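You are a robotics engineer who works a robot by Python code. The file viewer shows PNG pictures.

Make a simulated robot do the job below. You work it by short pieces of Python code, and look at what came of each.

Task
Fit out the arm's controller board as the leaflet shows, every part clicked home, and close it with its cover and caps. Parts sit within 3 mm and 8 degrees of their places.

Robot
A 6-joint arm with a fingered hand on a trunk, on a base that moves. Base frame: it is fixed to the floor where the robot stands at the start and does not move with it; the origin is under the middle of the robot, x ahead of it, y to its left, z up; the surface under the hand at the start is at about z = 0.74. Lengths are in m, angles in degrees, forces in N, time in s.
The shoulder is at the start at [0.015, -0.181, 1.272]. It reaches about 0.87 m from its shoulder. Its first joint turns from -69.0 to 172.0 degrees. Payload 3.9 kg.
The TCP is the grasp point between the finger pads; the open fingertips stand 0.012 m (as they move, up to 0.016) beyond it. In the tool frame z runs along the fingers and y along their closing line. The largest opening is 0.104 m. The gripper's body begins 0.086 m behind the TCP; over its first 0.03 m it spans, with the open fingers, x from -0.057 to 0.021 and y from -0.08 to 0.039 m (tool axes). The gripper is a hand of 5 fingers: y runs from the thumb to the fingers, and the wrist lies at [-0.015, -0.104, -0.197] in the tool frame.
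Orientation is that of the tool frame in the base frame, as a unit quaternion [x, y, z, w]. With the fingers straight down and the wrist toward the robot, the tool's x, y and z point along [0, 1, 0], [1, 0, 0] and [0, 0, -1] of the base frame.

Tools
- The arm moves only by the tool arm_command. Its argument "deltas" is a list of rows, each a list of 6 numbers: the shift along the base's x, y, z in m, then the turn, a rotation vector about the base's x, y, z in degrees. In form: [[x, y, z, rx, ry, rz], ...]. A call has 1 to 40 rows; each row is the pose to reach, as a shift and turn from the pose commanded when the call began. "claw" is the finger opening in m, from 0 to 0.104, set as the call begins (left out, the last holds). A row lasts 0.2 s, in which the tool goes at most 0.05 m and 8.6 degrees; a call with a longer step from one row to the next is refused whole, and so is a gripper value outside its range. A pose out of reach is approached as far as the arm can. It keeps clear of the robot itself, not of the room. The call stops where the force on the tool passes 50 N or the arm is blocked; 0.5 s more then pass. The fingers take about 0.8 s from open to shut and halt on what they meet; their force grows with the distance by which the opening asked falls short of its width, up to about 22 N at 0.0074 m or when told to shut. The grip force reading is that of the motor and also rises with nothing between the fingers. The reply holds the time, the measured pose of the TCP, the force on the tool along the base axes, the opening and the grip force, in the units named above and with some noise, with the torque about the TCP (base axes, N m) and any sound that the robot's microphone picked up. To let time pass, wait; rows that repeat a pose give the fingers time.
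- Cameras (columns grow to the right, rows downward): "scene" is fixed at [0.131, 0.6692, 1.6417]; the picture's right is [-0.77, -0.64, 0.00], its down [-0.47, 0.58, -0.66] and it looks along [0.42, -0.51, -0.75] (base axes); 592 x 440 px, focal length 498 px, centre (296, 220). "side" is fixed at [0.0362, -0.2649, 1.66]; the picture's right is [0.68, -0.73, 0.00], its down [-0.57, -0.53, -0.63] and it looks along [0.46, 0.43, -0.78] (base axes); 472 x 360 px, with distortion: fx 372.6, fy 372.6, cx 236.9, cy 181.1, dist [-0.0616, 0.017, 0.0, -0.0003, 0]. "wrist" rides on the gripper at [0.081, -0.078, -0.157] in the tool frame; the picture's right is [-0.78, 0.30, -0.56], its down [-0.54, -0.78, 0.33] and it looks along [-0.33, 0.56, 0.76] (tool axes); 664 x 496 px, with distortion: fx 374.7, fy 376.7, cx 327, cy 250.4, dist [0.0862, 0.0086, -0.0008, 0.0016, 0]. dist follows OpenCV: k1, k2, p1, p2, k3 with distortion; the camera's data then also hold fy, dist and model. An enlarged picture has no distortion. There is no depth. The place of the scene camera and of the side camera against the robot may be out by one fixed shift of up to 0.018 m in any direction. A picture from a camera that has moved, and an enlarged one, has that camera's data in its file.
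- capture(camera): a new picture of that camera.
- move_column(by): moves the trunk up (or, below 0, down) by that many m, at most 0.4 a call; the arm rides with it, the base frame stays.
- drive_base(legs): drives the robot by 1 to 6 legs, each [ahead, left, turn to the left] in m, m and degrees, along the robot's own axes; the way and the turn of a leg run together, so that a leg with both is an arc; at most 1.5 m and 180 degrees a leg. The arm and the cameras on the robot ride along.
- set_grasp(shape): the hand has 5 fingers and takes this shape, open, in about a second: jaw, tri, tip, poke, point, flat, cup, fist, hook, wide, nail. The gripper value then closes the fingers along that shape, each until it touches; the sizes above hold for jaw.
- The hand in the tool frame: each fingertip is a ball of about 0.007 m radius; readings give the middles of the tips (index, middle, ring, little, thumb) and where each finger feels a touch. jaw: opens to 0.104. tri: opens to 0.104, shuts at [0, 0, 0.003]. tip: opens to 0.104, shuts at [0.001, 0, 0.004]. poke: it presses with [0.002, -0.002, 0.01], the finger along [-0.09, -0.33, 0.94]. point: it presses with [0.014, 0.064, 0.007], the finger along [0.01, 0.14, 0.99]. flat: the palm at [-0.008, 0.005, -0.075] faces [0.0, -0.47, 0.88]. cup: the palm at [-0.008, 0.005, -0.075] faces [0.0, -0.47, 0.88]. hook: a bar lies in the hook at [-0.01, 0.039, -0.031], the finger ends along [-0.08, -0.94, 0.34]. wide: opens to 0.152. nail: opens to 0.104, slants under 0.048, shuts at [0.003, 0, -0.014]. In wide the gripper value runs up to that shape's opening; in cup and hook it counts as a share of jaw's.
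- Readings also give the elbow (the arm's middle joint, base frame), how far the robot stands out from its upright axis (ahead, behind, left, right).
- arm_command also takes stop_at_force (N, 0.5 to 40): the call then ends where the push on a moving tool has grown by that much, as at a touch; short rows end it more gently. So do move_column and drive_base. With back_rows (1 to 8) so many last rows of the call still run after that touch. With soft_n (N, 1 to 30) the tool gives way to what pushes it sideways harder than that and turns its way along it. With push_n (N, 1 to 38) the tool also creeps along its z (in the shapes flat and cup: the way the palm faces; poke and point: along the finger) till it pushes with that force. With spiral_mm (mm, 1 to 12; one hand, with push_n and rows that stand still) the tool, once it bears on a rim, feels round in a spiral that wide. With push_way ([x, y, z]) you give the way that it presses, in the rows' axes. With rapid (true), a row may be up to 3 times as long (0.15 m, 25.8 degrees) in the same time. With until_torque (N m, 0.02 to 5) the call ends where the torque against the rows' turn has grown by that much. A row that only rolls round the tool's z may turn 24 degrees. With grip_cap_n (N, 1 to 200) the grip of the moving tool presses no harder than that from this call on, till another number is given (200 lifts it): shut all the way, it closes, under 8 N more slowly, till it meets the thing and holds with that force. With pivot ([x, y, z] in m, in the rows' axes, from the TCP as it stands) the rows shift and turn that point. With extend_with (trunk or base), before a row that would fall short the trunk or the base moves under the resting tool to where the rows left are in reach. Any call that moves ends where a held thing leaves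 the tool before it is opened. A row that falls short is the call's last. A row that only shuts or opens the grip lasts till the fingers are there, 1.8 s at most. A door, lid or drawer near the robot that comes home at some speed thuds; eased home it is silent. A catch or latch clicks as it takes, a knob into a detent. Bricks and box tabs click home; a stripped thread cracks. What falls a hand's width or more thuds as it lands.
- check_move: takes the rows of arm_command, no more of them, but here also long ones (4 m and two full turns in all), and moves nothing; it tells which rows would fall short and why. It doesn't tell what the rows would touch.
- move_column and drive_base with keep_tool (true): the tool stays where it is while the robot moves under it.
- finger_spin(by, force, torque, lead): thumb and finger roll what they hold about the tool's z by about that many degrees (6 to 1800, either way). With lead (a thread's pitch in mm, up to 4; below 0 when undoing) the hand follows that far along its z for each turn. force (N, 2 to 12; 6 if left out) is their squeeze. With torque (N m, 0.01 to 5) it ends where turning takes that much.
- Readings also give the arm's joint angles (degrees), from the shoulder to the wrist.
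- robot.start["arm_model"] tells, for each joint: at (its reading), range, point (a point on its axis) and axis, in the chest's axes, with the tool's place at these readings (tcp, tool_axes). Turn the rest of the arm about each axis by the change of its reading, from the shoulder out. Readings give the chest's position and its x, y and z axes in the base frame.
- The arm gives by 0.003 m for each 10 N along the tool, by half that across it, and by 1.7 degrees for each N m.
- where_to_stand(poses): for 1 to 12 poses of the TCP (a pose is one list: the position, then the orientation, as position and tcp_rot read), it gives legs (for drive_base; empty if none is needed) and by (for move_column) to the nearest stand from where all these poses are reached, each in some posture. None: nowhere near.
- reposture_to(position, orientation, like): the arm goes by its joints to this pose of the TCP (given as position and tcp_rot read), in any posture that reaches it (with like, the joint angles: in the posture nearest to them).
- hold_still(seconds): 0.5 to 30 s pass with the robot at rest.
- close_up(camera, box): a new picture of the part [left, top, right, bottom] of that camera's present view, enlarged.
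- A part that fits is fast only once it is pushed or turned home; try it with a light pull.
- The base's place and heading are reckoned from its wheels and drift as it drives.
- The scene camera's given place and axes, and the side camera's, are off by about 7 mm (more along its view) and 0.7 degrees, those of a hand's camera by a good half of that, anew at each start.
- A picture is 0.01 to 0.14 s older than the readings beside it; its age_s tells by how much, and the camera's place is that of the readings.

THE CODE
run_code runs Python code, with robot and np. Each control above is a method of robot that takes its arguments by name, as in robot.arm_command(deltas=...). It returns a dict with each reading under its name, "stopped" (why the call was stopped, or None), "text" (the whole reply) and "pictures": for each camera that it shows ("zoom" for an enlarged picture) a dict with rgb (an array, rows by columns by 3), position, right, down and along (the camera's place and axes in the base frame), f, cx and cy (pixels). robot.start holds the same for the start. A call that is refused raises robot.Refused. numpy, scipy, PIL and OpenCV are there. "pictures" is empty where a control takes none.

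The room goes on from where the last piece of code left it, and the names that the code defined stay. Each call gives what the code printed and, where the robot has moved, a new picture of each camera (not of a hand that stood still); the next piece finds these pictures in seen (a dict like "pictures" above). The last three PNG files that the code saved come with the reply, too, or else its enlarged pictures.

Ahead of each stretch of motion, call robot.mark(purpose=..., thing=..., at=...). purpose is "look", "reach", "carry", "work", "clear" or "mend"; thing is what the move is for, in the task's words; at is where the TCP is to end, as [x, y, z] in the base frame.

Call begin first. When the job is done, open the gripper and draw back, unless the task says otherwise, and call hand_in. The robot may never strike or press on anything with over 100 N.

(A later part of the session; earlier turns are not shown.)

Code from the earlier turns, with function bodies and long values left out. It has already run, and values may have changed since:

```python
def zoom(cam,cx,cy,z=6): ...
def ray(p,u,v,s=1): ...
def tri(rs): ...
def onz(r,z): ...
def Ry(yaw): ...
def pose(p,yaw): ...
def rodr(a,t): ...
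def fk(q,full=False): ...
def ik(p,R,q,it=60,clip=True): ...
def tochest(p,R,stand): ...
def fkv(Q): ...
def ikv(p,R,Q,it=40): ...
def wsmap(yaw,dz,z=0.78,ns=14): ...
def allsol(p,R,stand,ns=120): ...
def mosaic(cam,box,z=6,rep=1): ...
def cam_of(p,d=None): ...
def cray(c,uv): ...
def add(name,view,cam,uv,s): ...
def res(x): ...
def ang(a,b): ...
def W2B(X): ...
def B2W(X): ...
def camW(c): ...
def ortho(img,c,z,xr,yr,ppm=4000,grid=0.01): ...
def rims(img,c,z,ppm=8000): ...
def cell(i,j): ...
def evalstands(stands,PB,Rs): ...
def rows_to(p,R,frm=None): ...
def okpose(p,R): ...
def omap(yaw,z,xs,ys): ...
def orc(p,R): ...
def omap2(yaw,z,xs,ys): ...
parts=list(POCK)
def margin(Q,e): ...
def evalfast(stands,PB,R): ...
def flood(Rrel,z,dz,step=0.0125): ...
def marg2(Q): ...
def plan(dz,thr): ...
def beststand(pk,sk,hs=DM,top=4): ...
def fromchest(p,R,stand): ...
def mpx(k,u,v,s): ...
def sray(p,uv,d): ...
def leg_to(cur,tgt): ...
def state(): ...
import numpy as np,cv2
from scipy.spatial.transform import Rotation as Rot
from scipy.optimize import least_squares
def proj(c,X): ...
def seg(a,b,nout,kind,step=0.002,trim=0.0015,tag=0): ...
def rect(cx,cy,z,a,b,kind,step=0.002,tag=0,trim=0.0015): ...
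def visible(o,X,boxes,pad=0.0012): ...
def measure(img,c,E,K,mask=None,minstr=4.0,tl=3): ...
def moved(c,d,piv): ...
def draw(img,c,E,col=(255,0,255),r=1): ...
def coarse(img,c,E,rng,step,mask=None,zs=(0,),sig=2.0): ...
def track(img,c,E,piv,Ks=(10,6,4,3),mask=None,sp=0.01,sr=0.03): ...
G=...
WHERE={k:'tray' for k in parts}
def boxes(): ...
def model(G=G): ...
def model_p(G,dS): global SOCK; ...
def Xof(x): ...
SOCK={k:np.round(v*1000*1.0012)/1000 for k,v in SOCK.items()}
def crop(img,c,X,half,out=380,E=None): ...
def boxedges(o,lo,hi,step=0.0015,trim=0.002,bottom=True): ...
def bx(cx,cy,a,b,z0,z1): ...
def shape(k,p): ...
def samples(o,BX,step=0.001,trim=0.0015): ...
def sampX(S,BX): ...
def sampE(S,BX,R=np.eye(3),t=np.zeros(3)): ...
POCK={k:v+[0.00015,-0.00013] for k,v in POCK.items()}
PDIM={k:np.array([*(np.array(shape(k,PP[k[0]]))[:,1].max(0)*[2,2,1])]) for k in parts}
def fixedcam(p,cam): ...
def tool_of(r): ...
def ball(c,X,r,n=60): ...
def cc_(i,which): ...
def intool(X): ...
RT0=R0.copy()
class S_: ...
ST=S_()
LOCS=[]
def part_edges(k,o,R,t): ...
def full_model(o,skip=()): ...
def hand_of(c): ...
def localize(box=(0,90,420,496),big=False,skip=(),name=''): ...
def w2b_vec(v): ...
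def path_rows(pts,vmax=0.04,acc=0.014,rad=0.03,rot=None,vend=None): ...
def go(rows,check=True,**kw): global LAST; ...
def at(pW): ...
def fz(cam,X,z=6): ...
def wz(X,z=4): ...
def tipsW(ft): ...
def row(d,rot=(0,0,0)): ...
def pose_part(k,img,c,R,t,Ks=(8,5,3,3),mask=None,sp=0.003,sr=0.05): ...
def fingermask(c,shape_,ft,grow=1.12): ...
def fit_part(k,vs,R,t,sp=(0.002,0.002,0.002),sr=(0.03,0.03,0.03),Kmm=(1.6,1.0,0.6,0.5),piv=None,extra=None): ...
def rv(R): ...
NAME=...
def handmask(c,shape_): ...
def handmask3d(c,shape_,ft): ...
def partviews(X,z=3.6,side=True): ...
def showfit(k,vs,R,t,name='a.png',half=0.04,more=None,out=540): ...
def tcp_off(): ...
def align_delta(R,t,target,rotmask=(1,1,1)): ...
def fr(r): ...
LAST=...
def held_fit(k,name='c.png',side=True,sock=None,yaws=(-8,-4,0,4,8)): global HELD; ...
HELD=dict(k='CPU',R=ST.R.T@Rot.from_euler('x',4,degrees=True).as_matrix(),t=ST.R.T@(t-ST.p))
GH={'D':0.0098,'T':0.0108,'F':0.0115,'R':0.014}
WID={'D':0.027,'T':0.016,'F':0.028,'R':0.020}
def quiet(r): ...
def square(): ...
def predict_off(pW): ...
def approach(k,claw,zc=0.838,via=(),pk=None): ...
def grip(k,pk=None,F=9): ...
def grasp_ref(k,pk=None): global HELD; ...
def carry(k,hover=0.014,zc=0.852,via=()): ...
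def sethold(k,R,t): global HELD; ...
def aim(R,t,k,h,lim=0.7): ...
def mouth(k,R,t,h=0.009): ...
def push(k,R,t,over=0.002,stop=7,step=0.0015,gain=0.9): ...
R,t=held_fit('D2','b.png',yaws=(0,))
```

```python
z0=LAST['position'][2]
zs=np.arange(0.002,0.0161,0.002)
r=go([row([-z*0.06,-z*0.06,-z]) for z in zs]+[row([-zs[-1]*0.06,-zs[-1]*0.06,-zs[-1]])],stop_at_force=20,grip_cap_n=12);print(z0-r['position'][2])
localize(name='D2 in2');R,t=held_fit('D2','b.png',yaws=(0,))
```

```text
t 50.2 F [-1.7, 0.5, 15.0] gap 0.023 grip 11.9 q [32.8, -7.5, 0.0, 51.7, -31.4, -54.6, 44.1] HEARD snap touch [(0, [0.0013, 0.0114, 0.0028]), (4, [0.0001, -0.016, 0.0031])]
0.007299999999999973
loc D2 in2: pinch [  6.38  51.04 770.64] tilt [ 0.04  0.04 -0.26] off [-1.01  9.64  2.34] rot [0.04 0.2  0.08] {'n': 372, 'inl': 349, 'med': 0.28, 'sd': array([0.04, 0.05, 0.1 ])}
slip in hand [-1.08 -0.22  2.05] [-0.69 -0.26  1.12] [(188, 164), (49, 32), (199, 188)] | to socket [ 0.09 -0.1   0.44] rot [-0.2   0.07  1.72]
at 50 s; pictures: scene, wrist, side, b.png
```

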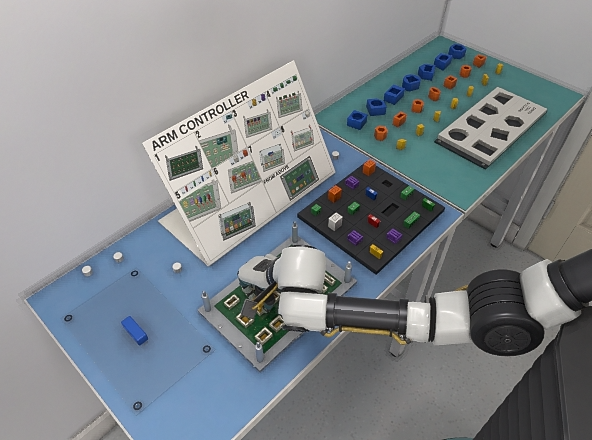

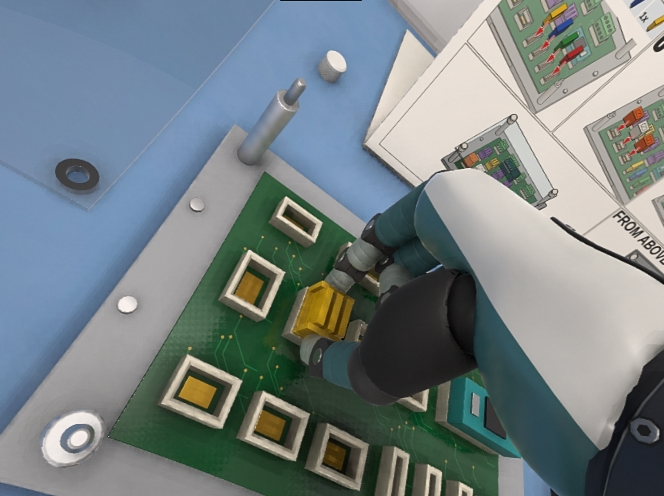

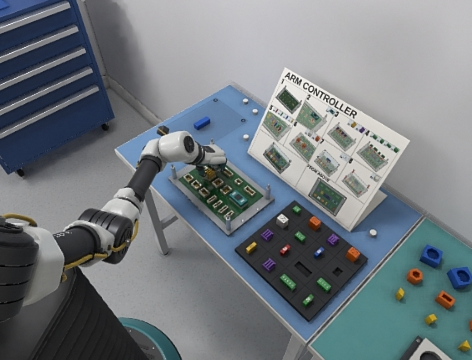

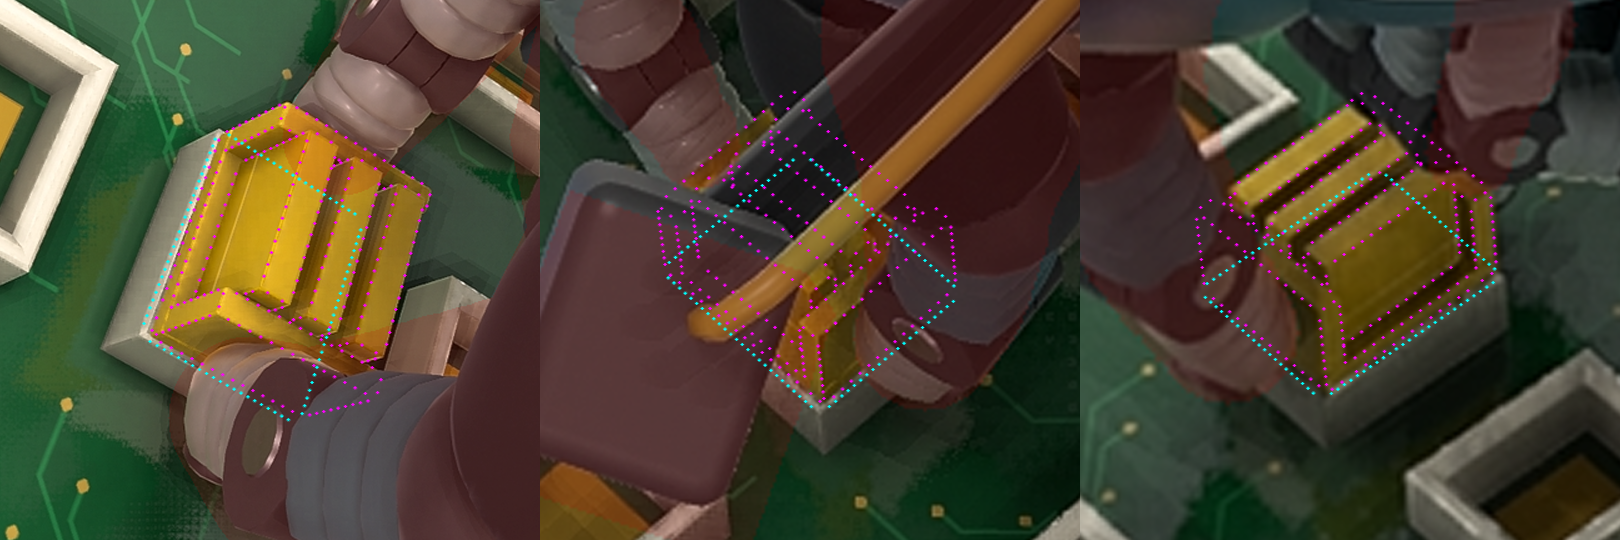

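```python
WHERE['D2']='board'
robot.mark(purpose='clear',thing=NAME['D2'],at=at(ST.p+[0,0,0.05]))
r=go([row([0.0003,0.0003,0.005]),row([0.0006,0.0006,0.0105])])
ST.p=ST.p+[-0.0005,0,0.0018]
def approach(k,claw,zc=0.838,via=(),pk=None):
    top=PDIM[k][2];P=POCK[pk or k];tgt=np.r_[P,G['zt']+top+0.014];p=ST.p
    robot.mark(purpose='reach',thing=NAME[k],at=at(np.r_[P,G['zt']+GH[k[0]]]))
    pts=[[p[0],p[1],zc]]+[[v[0],v[1],zc] for v in via]+[[tgt[0],tgt[1],zc],tgt]
    rows=path_rows([np.array(q)-p for q in pts],rad=0.04,rot=square())
    go([row([0,0,0])]*2+rows,claw=claw);predict_off(tgt)
    localize(name=k+' hover',big=True);print('   err',((ST.p-tgt)*1000).round(2))
approach('D3',0.039);grip('D3',F=10);R,t=carry('D3')
```

```text
t 50.9 F [2.1, 1.8, 1.4] gap 0.0225 grip 12.0 q [32.5, -7.7, 0.0, 53.2, -31.1, -55.8, 43.4] touch [(0, [0.0002, 0.0114, 0.0028]), (4, [0.0004, -0.0162, 0.0032])]
t 55.8 F [-0.3, 0.9, -0.4] gap 0.0403 grip 0.1 q [-17.6, 39.4, 0.0, 105.3, 9.9, -56.5, 49.0]
loc D3 hover: pinch [ -81.81 -287.58  785.61] tilt [-0.17  0.22  0.26] off [1.26 8.92 0.3 ] rot [-0.08  0.    0.09] {'n': 720, 'inl': 635, 'med': 0.3, 'sd': array([0.11, 0.07, 0.17])}
   err [-2.   -1.48 -1.3 ]
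t 57.3 F [-0.3, -0.5, 0.0] gap 0.0403 grip 0.1 q [-15.5, 35.5, 0.0, 101.1, 7.9, -54.1, 46.7]
loc D3 down: pinch [ -79.08 -284.53  765.05] tilt [ 0.12  0.01 -0.16] off [ 1.36 10.95  1.34] rot [-0.21  0.1   0.16] {'n': 590, 'inl': 523, 'med': 0.38, 'sd': array([0.12, 0.07, 0.17])}
   err [0.73 1.57 0.19]
t 58.0 F [-0.3, 0.6, 0.2] gap 0.0403 grip 0.1 q [-16.1, 35.9, 0.0, 101.2, 7.9, -53.6, 47.2]
t 59.3 F [0.12, 0.25, 0.14] gap 0.0257 grip 9.9 q [-16.1, 35.9, 0.0, 101.2, 7.9, -53.6, 47.2] touch [(0, [-0.0004, 0.0134, 0.0029]), (4, [-0.0005, -0.0129, 0.003])]
loc D3 held: pinch [ -80.35 -286.87  764.18] tilt [ 0.37 -0.27 -0.22] off [0.22 8.57 2.11] rot [ 0.05 -0.13  0.13] {'n': 605, 'inl': 486, 'med': 0.53, 'sd': array([0.15, 0.07, 0.22])}
in pocket: shift [-0.09  0.19  0.84] rot [-0.4  -0.13  0.1 ] [(190, 182), (220, 207)] in hand [0.91 0.41 8.29]
t 63.5 F [0.3, -0.2, -0.6] gap 0.0245 grip 9.6 q [27.8, -4.8, 0.0, 64.2, -25.8, -60.2, 37.7] touch [(0, [0.0014, 0.0139, 0.0041]), (4, [0.0002, -0.0128, 0.0031])]
loc D3 over: pinch [  4.63  13.11 785.97] tilt [ 0.08  0.24 -0.13] off [-0.03  9.94  1.84] rot [-0.1   0.03  0.03] {'n': 651, 'inl': 556, 'med': 0.24, 'sd': array([0.05, 0.05, 0.08])}
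slip in hand [ 0.23 -0.33 -0.64] [0.07 1.06 0.68] [(197, 154), (17, 10), (190, 166)] | to socket [ 1.23 -0.3  14.35] rot [-0.62  1.44  0.87]
at 63 s; pictures: scene, wrist, side, a.png, b.png
```

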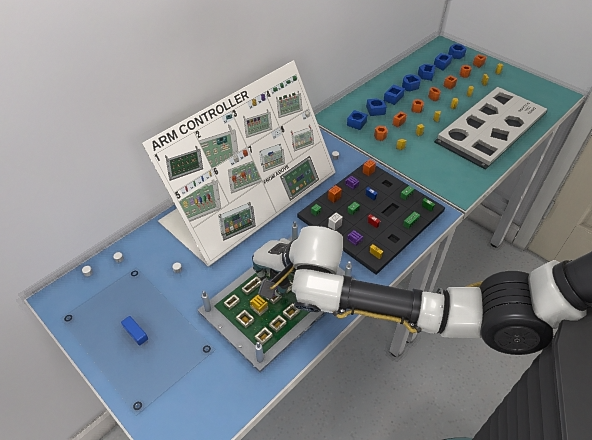

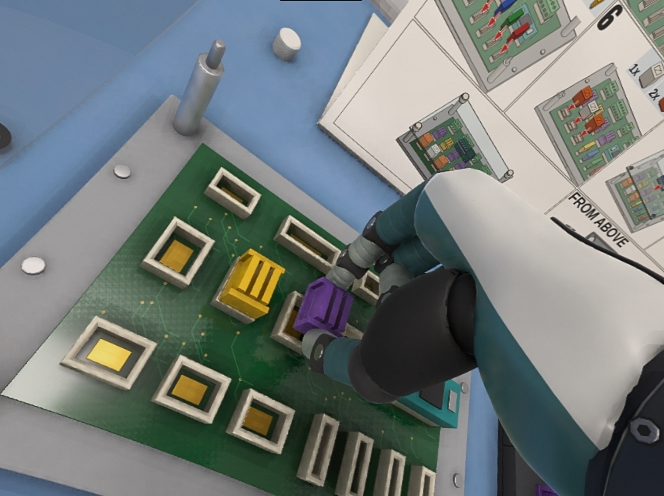

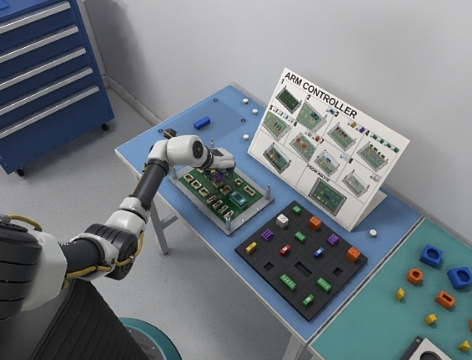

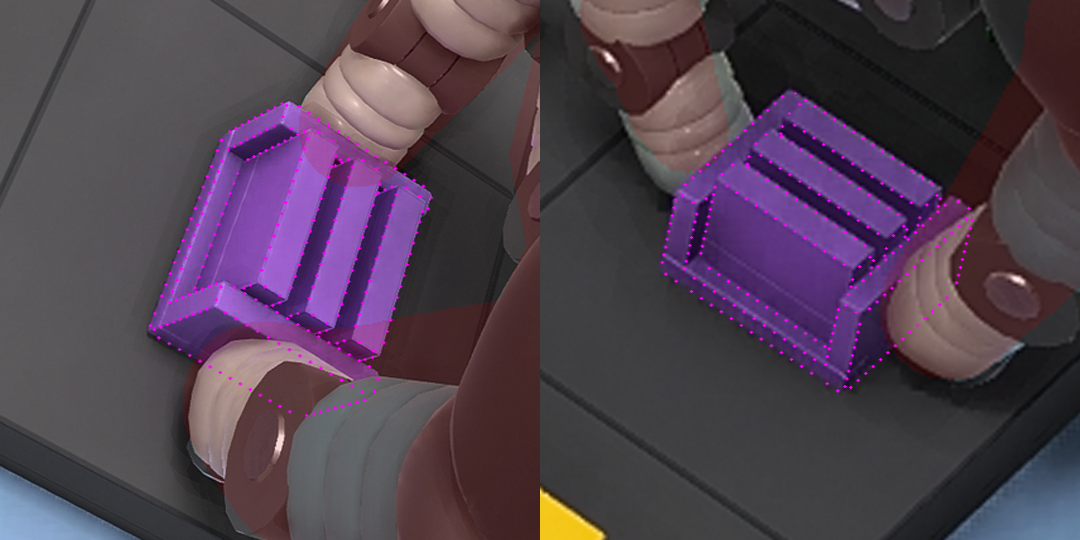

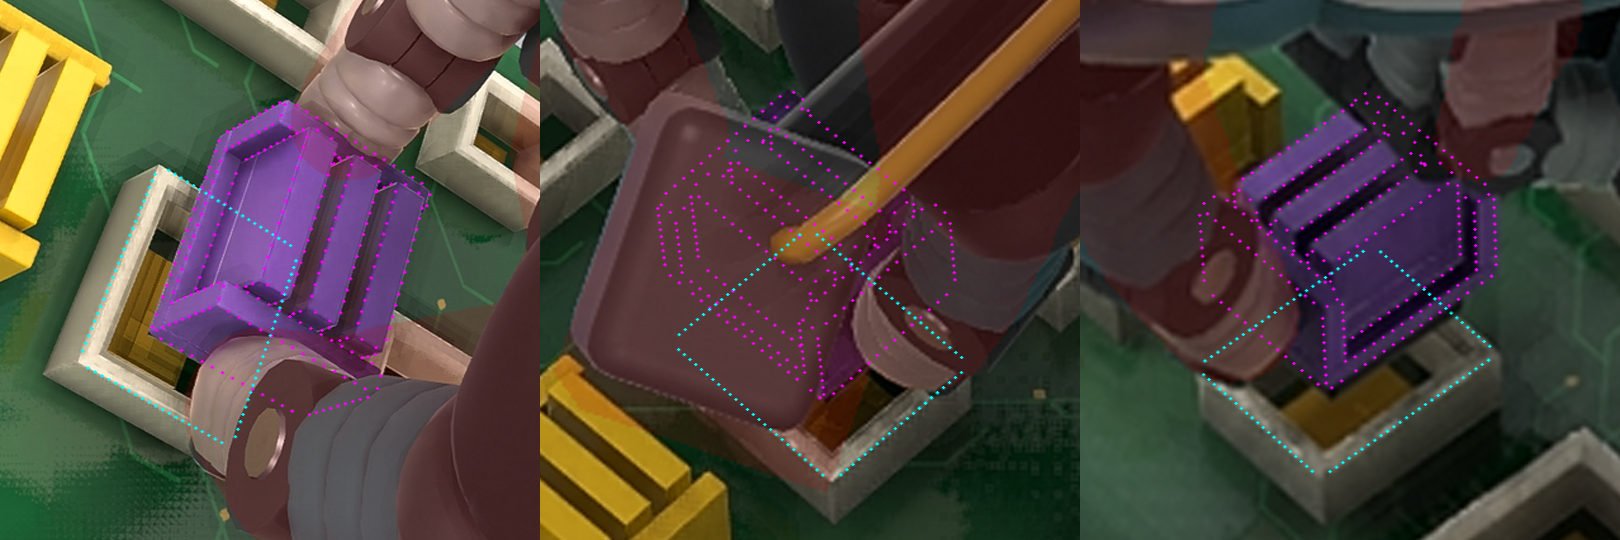

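```python
def aim(R,t,k,h,lim=0.8):
    e=rv(R);m=[1.0*(abs(e[0])>1.8),1.0*(abs(e[1])>1.8),1.0*(abs(e[2])>lim)]
    foot=t+R@[0,0,-0.007]
    return align_delta(R,foot,np.r_[SOCK[k],G['zr']+h-0.007],m)
def press(k,R,t,over=0.011,stop=22,gain=0.8,bias=(-0.0002,-0.0002),back=0.0):
    sethold(k,R,t);d,rot=aim(R,t,k,0.0);h=-d[2];dx,dy=d[:2]*gain+bias
    robot.mark(purpose='work',thing=NAME[k],at=at(ST.p-[0,0,h]))
    zs=np.r_[0.0006,0.002,0.0037,np.linspace(0.0057,h+over,7)]
    sh=lambda z:-0.06*max(0,z-(h-0.006))
    rows=[row([dx+sh(z),dy+sh(z),-z],rot) for z in zs];rows+=rows[-1:]
    rows+=[row([dx+sh(z),dy+sh(z),-z],rot) for z in(h+over*0.5,h-back)]
    z0=LAST['position'][2]
    r=go(rows,stop_at_force=stop)
    print('   sank',round((z0-r['position'][2])*1000,1),'of',round(h*1000,1))
    localize(name=k+' pressed');R,t=held_fit(k,'c.png',yaws=(0,))
    ok='snap' in str(r.get('heard','')) and abs(t[2]-G['zr'])<0.0012
    if ok: WHERE[k]='board'
    print('   HOME' if ok else '   NOT HOME');return ok,R,t
R,t=mouth('D3',R,t)
ft_=(t+R@[0,0,-0.007]-np.r_[SOCK['D3'],G['zr']])
if np.abs(ft_[:2]).max()<0.0011: ok,R,t=press('D3',R,t)
```

```text
t 64.4 F [1.6, -0.2, 0.3] gap 0.0241 grip 9.8 q [27.8, -4.9, 0.0, 63.0, -27.1, -59.3, 39.2] touch [(0, [0.001, 0.0141, 0.0039]), (4, [0.0003, -0.0125, 0.0022])]
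loc D3 mouth: pinch [  4.47  12.32 780.61] tilt [-0.28 -0.04 -0.84] off [-1.    9.71  1.14] rot [-0.05  0.06  0.06] {'n': 638, 'inl': 535, 'med': 0.23, 'sd': array([0.04, 0.04, 0.07])}
slip in hand [-0.96  0.74  0.32] [ 3.26 -0.11 -0.1 ] [(174, 153), (27, 19), (178, 166)] | to socket [ 0.16 -0.41  9.31] rot [2.29 1.05 0.09]
   foot [ 0.04 -0.13  2.32]
t 67.4 F [4.6, 0.6, -0.6] gap 0.0248 grip 9.8 q [28.4, -5.5, 0.0, 59.6, -30.0, -58.1, 40.6] HEARD snap touch [(0, [-0.0003, 0.0144, 0.0029]), (4, [0.0, -0.0133, 0.0029])]
   sank 9.6 of 9.3
loc D3 pressed: pinch [  3.84  13.26 770.13] tilt [-2.35 -0.05 -0.79] off [-1.35 10.57  1.46] rot [-0.14  0.11  0.03] {'n': 606, 'inl': 467, 'med': 0.25, 'sd': array([0.04, 0.04, 0.07])}
slip in hand [ 0.62 -0.38  1.7 ] [-0.52 -1.21 -0.87] [(173, 145), (47, 31), (174, 166)] | to socket [ 0.15 -0.17  0.49] rot [-0.3  -0.14 -0.76]
   HOME
at 67 s; pictures: scene, wrist, side, b.png, c.png
```

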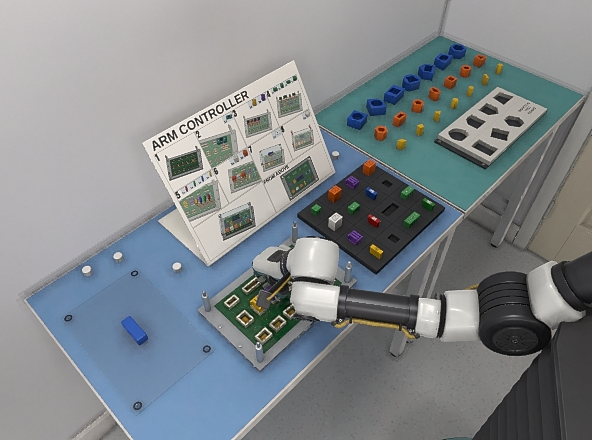

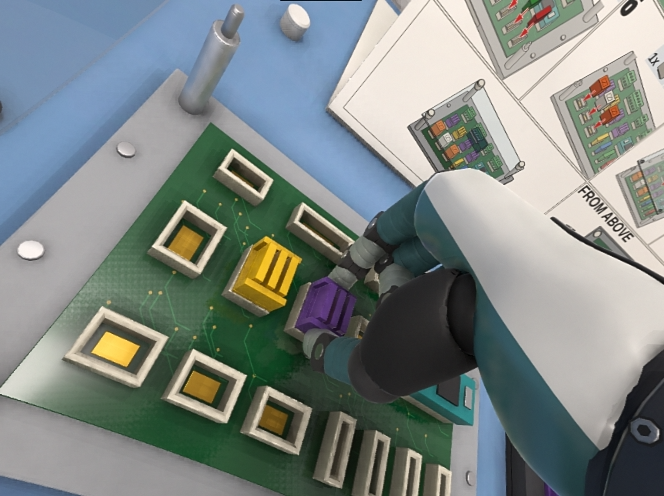

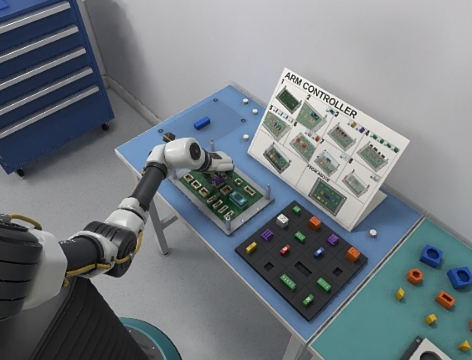

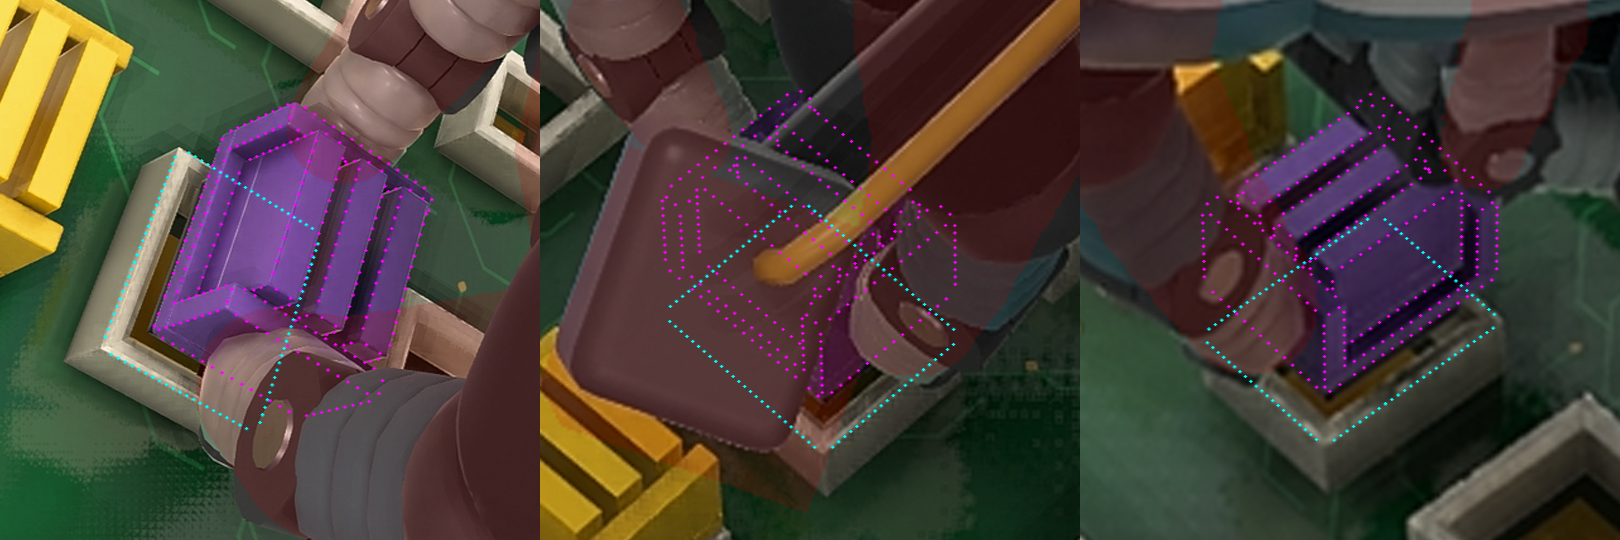

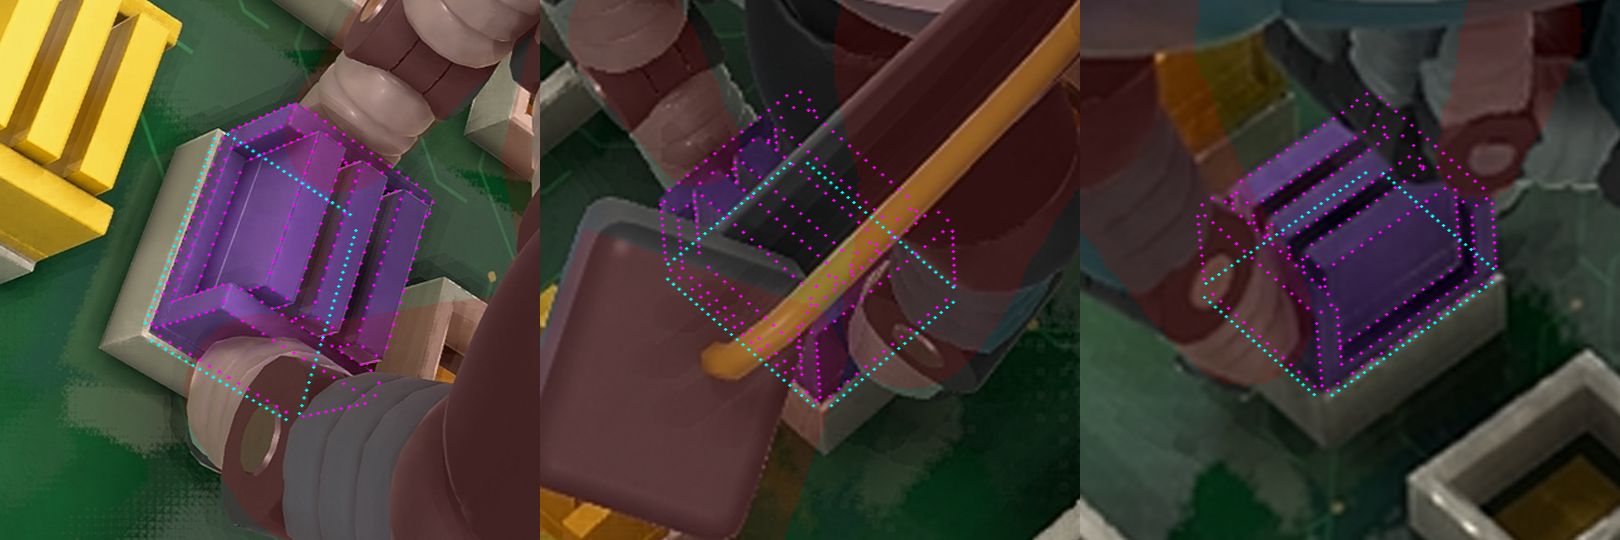

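```python
def grip(k,pk=None,F=10,tol=(0.002,0.002,0.0022),pre=(-0.0005,-0.0008,0)):
    goal=np.r_[POCK[pk or k],G['zt']+GH[k[0]]];d=goal-ST.p+pre;rot=square()
    rows=path_rows([[d[0],d[1],d[2]*0.35],d],vmax=0.005,acc=0.004,rot=rot)
    r=go(rows+rows[-1:],stop_at_force=5)
    localize(name=k+' down');e=goal-ST.p;print('   err',(-e*1000).round(2))
    if r['stopped']: raise RuntimeError('touched on the way down')
    if (np.abs(e)>tol).any(): go([row(e*0.75)]*2,stop_at_force=5)
    r=go([row([0,0,0])]*2,claw=WID[k[0]]-0.012,grip_cap_n=F)
    localize(name=k+' held')
    vs,R,t=grasp_ref(k,pk);showfit(k,vs,R,t,'a.png',half=0.032,out=400);WHERE[k]='hand'
    return r
def footerr(k,R,t): return (t+R@[0,0,-0.007]-np.r_[SOCK[k],G['zr']])[:2]
def press(k,R,t,over=0.011,stop=22,gain=0.85,bias=(0,-0.0002),back=0.0):
    sethold(k,R,t);d,rot=aim(R,t,k,0.0);h=-d[2];dx,dy=d[:2]*gain+bias
    robot.mark(purpose='work',thing=NAME[k],at=at(ST.p-[0,0,h]))
    z1=max(h-0.0095,0.0006)
    zs=np.r_[([z1*0.5] if z1>0.002 else [])+[z1,z1+0.0015,z1+0.0032],np.linspace(z1+0.0052,h+over,7)]
    sh=lambda z:-0.05*max(0,z-(h-0.004))
    rows=[row([dx+sh(z),dy+sh(z),-z],rot) for z in zs];rows+=rows[-1:]
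    rows+=[row([dx+sh(z),dy+sh(z),-z],rot) for z in(h+over*0.5,h-back)]
    z0=LAST['position'][2]
    r=go(rows,stop_at_force=stop)
    print('   sank',round((z0-r['position'][2])*1000,1),'of',round(h*1000,1))
    localize(name=k+' pressed');R,t=held_fit(k,'c.png',yaws=(0,))
    ok='snap' in str(r.get('heard','')) and abs(t[2]-G['zr'])<0.0012
    if ok: WHERE[k]='board'
    print('   HOME' if ok else '   NOT HOME');return ok,R,t
def fit_in(k,R,t,lim=0.001):
    e=footerr(k,R,t);print('   foot',(e*1000).round(2))
    if np.abs(e).max()>lim or np.abs(rv(R)).max()>2.5:
        R,t=mouth(k,R,t,h=0.0108);e=footerr(k,R,t)
        if np.abs(e).max()>0.0013 or np.abs(rv(R)).max()>4: print('   STILL OFF');return False,R,t
    return press(k,R,t)
approach('D4',0.039);grip('D4');R,t=carry('D4',hover=0.0135);ok,R,t=fit_in('D4',R,t)
```

```text
t 72.5 F [0.2, -0.2, 0.2] gap 0.0415 grip 0.1 q [21.8, 37.8, 0.0, 57.3, 26.5, -47.8, 14.3]
loc D4 hover: pinch [  98.07 -352.49  787.02] tilt [ 0.04  0.1  -0.18] off [ 2.83 10.86  1.93] rot [-0.24  0.15  0.09] {'n': 519, 'inl': 438, 'med': 0.33, 'sd': array([0.08, 0.08, 0.13])}
   err [-2.12 -0.39  0.11]
t 74.6 F [0.1, -0.4, 0.3] gap 0.0415 grip 0.0 q [24.2, 35.9, 0.0, 50.9, 26.2, -43.8, 11.4]
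loc D4 down: pinch [  99.25 -352.66  764.97] tilt [ 0.25 -0.02 -0.12] off [1.31 9.52 1.4 ] rot [ 0.1  -0.09  0.1 ] {'n': 486, 'inl': 368, 'med': 0.44, 'sd': array([0.06, 0.04, 0.12])}
   err [-0.94 -0.56  0.11]
t 76.0 F [0.55, -0.15, 0.01] gap 0.0211 grip 10.1 q [24.2, 35.9, 0.0, 50.9, 26.2, -43.8, 11.4] touch [(0, [-0.0002, 0.0137, 0.0039]), (4, [0.0003, -0.013, 0.0029])]
loc D4 held: pinch [  99.41 -352.71  764.95] tilt [-0.06  0.64 -0.2 ] off [ 3.45 10.56  1.88] rot [-0.21  0.58  0.04] {'n': 480, 'inl': 363, 'med': 0.41, 'sd': array([0.05, 0.04, 0.15])}
in pocket: shift [-0.93  0.19  1.06] rot [-1.05  0.81 -0.16] [(182, 172), (195, 189)] in hand [ 0.81 -0.05  8.82]
t 80.2 F [0.3, 1.0, -0.3] gap 0.0218 grip 10.0 q [24.6, -1.1, 0.0, 69.9, -21.2, -61.9, 35.0] touch [(0, [0.0002, 0.0139, 0.0036]), (4, [0.0, -0.0124, 0.0034])]
loc D4 over: pinch [  6.65 -24.23 787.25] tilt [ 0.03  0.12 -0.18] off [-1.83 10.15  1.77] rot [-0.12  0.12  0.11] {'n': 820, 'inl': 675, 'med': 0.31, 'sd': array([0.05, 0.04, 0.07])}
slip in hand [ 0.29 -0.2  -0.61] [ 0.5  -0.79  0.16] [(183, 166), (0, 0), (181, 172)] | to socket [ 2.88  0.38 15.12] rot [-0.45 -0.51  0.01]
   foot [2.94 0.33]
t 81.2 F [-0.7, -0.3, 0.3] gap 0.0218 grip 10.1 q [24.0, -1.3, 0.0, 69.9, -21.6, -61.3, 35.3] touch [(0, [-0.0001, 0.0145, 0.0045]), (4, [0.0006, -0.0132, 0.0033])]
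loc D4 mouth: pinch [  3.27 -24.53 782.04] tilt [ 0.03  0.11 -0.17] off [-0.16  9.09  1.94] rot [-0.03  0.09  0.1 ] {'n': 806, 'inl': 666, 'med': 0.3, 'sd': array([0.04, 0.04, 0.06])}
slip in hand [-0.14  0.1   0.44] [-0.48 -0.05  0.12] [(182, 159), (0, 0), (183, 137)] | to socket [-0.65  0.18 10.34] rot [-0.94 -0.56  0.15]
   foot [-0.58  0.07  3.34]
t 84.2 F [0.1, 1.7, 0.5] gap 0.0204 grip 10.0 q [23.9, -1.1, 0.0, 68.1, -21.7, -59.3, 36.1] HEARD snap touch [(0, [0.0004, 0.0143, 0.0032]), (4, [-0.0006, -0.0124, 0.0036])]
   sank 9.6 of 10.3
loc D4 pressed: pinch [  3.63 -25.38 771.61] tilt [ 0.16  0.01 -0.17] off [-0.88 11.09  2.17] rot [-0.08  0.11  0.14] {'n': 771, 'inl': 620, 'med': 0.31, 'sd': array([0.04, 0.03, 0.06])}
slip in hand [0.31 0.53 0.72] [0.47 0.75 0.45] [(184, 165), (12, 9), (180, 170)] | to socket [ 0.04 -0.12  0.64] rot [-0.33  0.09  0.61]
   HOME
at 84 s; pictures: scene, wrist, side, a.png, b.png, c.png
```

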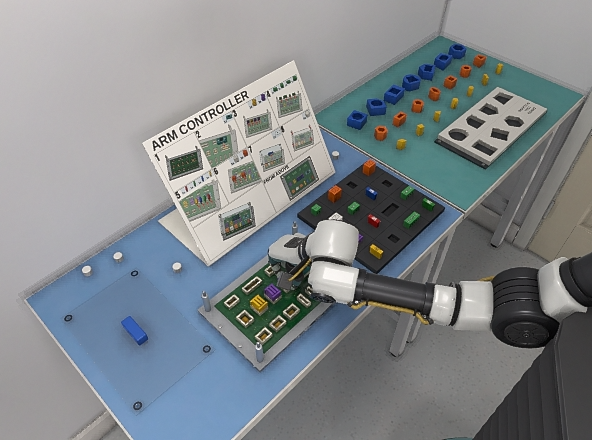

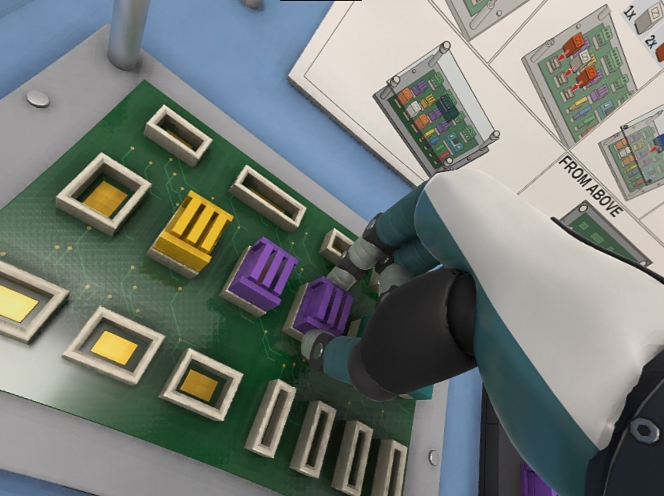

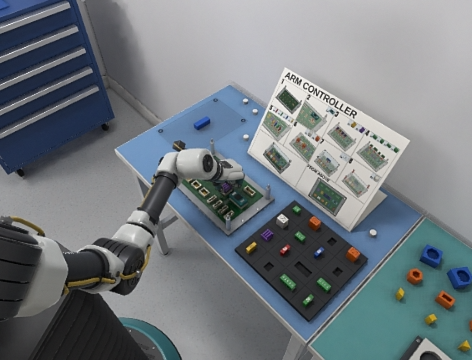

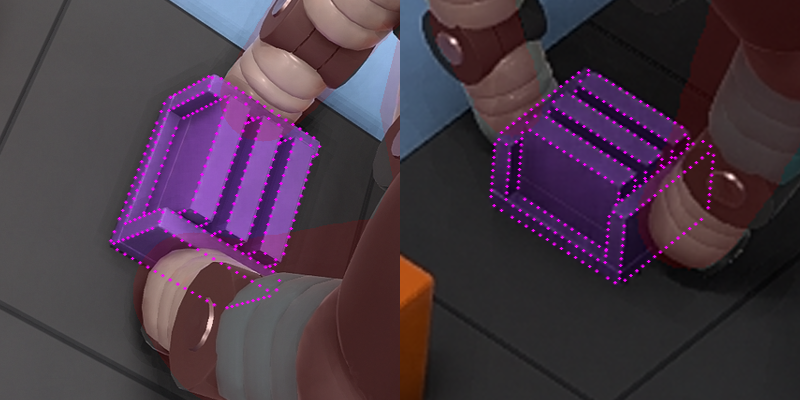

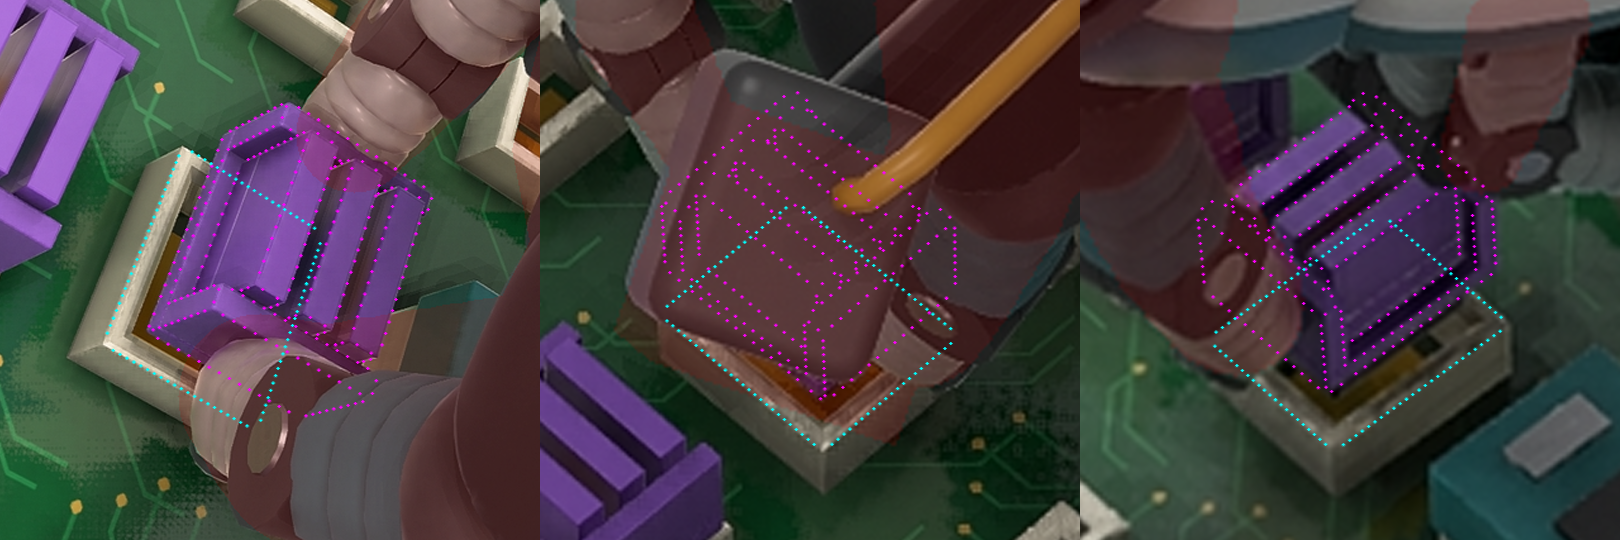

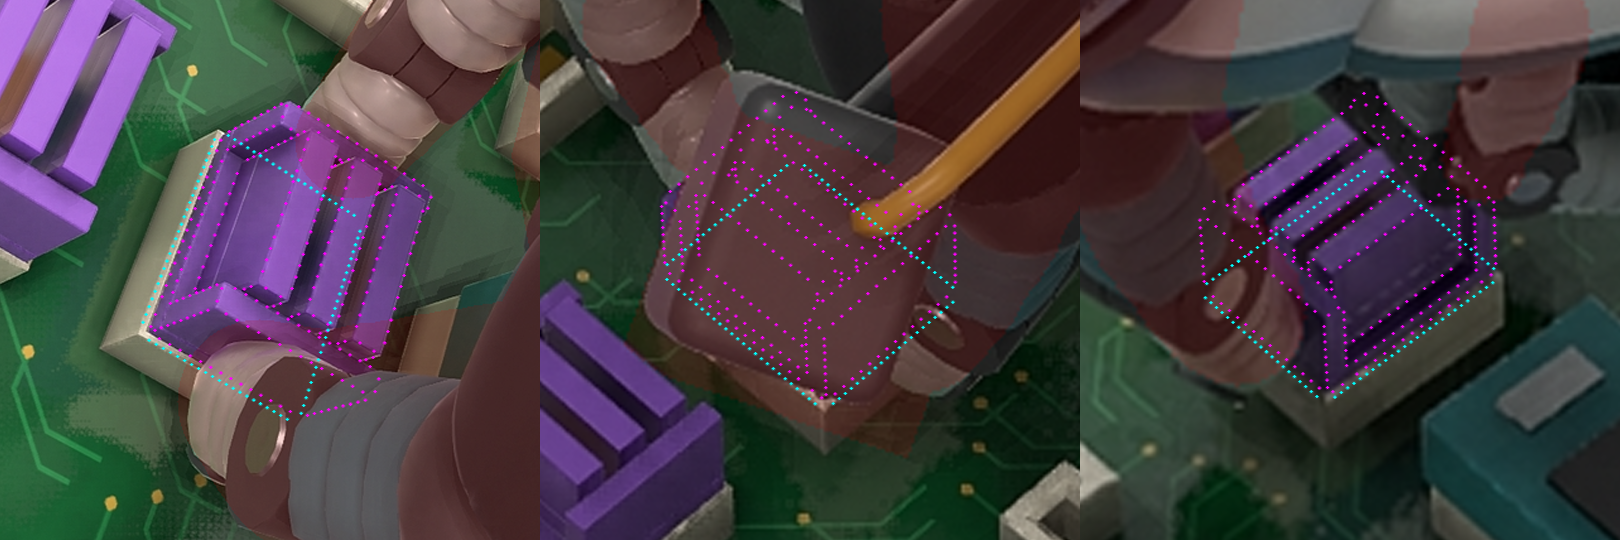

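```python
PLACED={'CPU':(np.eye(3),np.r_[SOCK['CPU']+[0.0002,0.0002],G['zr']+0.0004])}
for k_,y_,dx_,dy_ in(('D2',1.7,0.1,-0.1),('D3',-0.76,0.15,-0.17),('D4',0.6,0.04,-0.12)):
    PLACED[k_]=(Rot.from_euler('z',y_,degrees=True).as_matrix(),np.r_[SOCK[k_]+[dx_/1000,dy_/1000],G['zr']+0.00045])
ROT0=Rot.from_rotvec(np.radians([-0.10,0.10,0.11])).as_matrix()
def track(img,c,E,piv,Ks=(10,6,4,3),mask=None,sp=0.01,sr=0.03,nrot=1):
    d=np.zeros(6)
    for K in Ks:
        idx,uv,n,st=measure(img,moved(c,d,piv),E,K,mask)
        X=E[idx,:3]
        f=lambda d:np.r_[((proj(moved(c,d,piv),X)-uv)*n).sum(1),d[:3]/sp,np.tile(d[3:]/sr,nrot)]
        s=least_squares(f,d,loss='cauchy',f_scale=max(0.6,K/5),x_scale=[1e-3]*3+[5e-3]*3);d=s.x
    r=s.fun[:len(X)]
    return moved(c,d,piv),d,f"n {len(r)} inl {int((np.abs(r)<1.2).sum())} med {np.median(np.abs(r)):.2f}"
def full_model(o,skip=()):
    E=model(G);Es=[E[E[:,10]!=21]]
    for k in parts:
        if k in skip or WHERE[k] not in('tray','board'):continue
        R,t=(np.eye(3),np.r_[POCK[k],G['zt']]) if WHERE[k]=='tray' else PLACED[k]
        e=part_edges(k,o,R,t);e=e[e[:,2]>t[2]+0.002][::2];e[:,10]=30;Es.append(e)
    E=np.vstack(Es);return E[visible(o,E[:,:3],boxes())]
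def localize(box=(0,90,420,496),big=False,skip=(),name='',rng=None,nrot=None):
    p=mosaic('wrist',list(box),z=3);cn=camW(cam_of(p));img=p['rgb']
    c=(cn[0]+ST.off,ROT0@cn[1])+cn[2:]
    E=full_model(c[0],skip);mk=handmask(c,img.shape)
    d,s1,s2=coarse(img,c,E,rng or (0.012 if big else 0.005),0.001 if big else 0.0005,mk,zs=(-0.002,0,0.002))
    c=(c[0]+d,)+c[1:];E=full_model(c[0],skip)
    if nrot is None: nrot=500 if hand_of(c)[0][1]<-0.16 else 60
    c,dd,info=track(img,c,E,hand_of(c)[0],Ks=(12,8,5,3,3),mask=mk,sr=0.012,nrot=nrot)
    ST.off=c[0]-cn[0];ST.rot=c[1]@cn[1].T;ST.c=c;ST.cn=cn;ST.img=img;ST.E=E
    ST.p,ST.R=hand_of(c)
    LOCS.append(dict(name=name,c=c,cn=cn,base=LAST['robot x, y, heading'],q=LAST['joint angles']))
    print(f"loc {name}: pinch {(ST.p*1000).round(2)} tilt {rv(ST.R@RT0.T)} off {(ST.off*1000).round(1)} rot {rv(ST.rot)}",info)
    return c
_press=press
def press(k,R,t,**kw):
    ok,R,t=_press(k,R,t,**kw)
    if ok: PLACED[k]=(Rot.from_euler('z',rv(R)[2],degrees=True).as_matrix(),np.r_[np.clip(t[:2]-SOCK[k],-0.0003,0.0003)+SOCK[k],G['zr']+0.00045])
    return ok,R,t
approach('D1',0.039);grip('D1');R,t=carry('D1',hover=0.0135);ok,R,t=fit_in('D1',R,t)
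```

```text
t 87.8 F [1.1, 0.3, 0.2] gap 0.0389 grip 0.0 q [2.1, 25.4, 0.0, 93.5, 5.0, -62.7, 35.3]
loc D1 hover: pinch [ -21.73 -220.71  787.2 ] tilt [0.11 0.01 0.38] off [1.8 9.5 2.4] rot [-0.07  0.13  0.08] n 580 inl 482 med 0.40
   err [-1.92 -0.61  0.28]
t 89.4 F [0.1, 0.5, -0.3] gap 0.0389 grip 0.2 q [2.7, 23.4, 0.0, 89.1, 2.6, -59.1, 35.3]
loc D1 down: pinch [ -20.32 -220.82  765.13] tilt [-0.22 -0.18 -0.16] off [0.3 8.6 2.8] rot [-0.09  0.09  0.06] n 416 inl 341 med 0.47
   err [-0.51 -0.72  0.27]
t 91.0 F [0.34, 0.05, -0.03] gap 0.0238 grip 9.6 q [2.8, 23.3, 0.0, 89.0, 2.6, -58.9, 35.2] touch [(0, [-0.0005, 0.0134, 0.0035]), (4, [0.0001, -0.0141, 0.0027])]
loc D1 held: pinch [ -19.89 -220.5   764.29] tilt [-0.29 -0.26 -0.22] off [-0.1  9.3  2.2] rot [-0.1   0.1   0.12] n 422 inl 297 med 0.53
in pocket: shift [-0.88  0.25  1.1 ] rot [-0.95 -1.43 -0.17] [(184, 179), (207, 199)] in hand [ 0.68 -0.83  8.12]
t 94.4 F [-0.1, 0.6, -0.3] gap 0.0238 grip 9.9 q [36.6, -10.9, 0.0, 47.2, -35.8, -55.3, 47.4] touch [(0, [0.0003, 0.014, 0.0039]), (4, [0.0003, -0.0146, 0.0023])]
loc D1 over: pinch [  4.74  89.34 784.63] tilt [-0.25 -0.12 -0.2 ] off [-1.5  9.4  1.2] rot [-0.14  0.1   0.16] n 262 inl 237 med 0.22
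slip in hand [ 0.05 -0.05  0.09] [ 0.06 -0.18  0.18] [(186, 150), (74, 23), (201, 157)] | to socket [-0.02 -0.07 13.9 ] rot [-0.85 -1.48  0.03]
   foot [ 0.16 -0.17]
t 97.8 F [-0.2, 0.6, -1.2] gap 0.0238 grip 10.1 q [37.2, -10.4, 0.0, 43.2, -36.6, -52.4, 49.5] HEARD snap touch [(0, [0.0012, 0.0117, 0.0037]), (4, [-0.0004, -0.0153, 0.0028])]
   sank 14.7 of 13.9
loc D1 pressed: pinch [  5.66  88.97 769.67] tilt [-0.28 -0.12 -0.15] off [-2.2  8.8  1.4] rot [-0.09  0.03  0.12] n 217 inl 186 med 0.16
slip in hand [-0.94  0.26  1.65] [0.58 1.5  1.34] [(180, 145), (82, 58), (188, 164)] | to socket [-0.04 -0.18  0.58] rot [-0.28  0.01  1.42]
   HOME
at 98 s; pictures: scene, wrist, side, a.png, b.png, c.png
```

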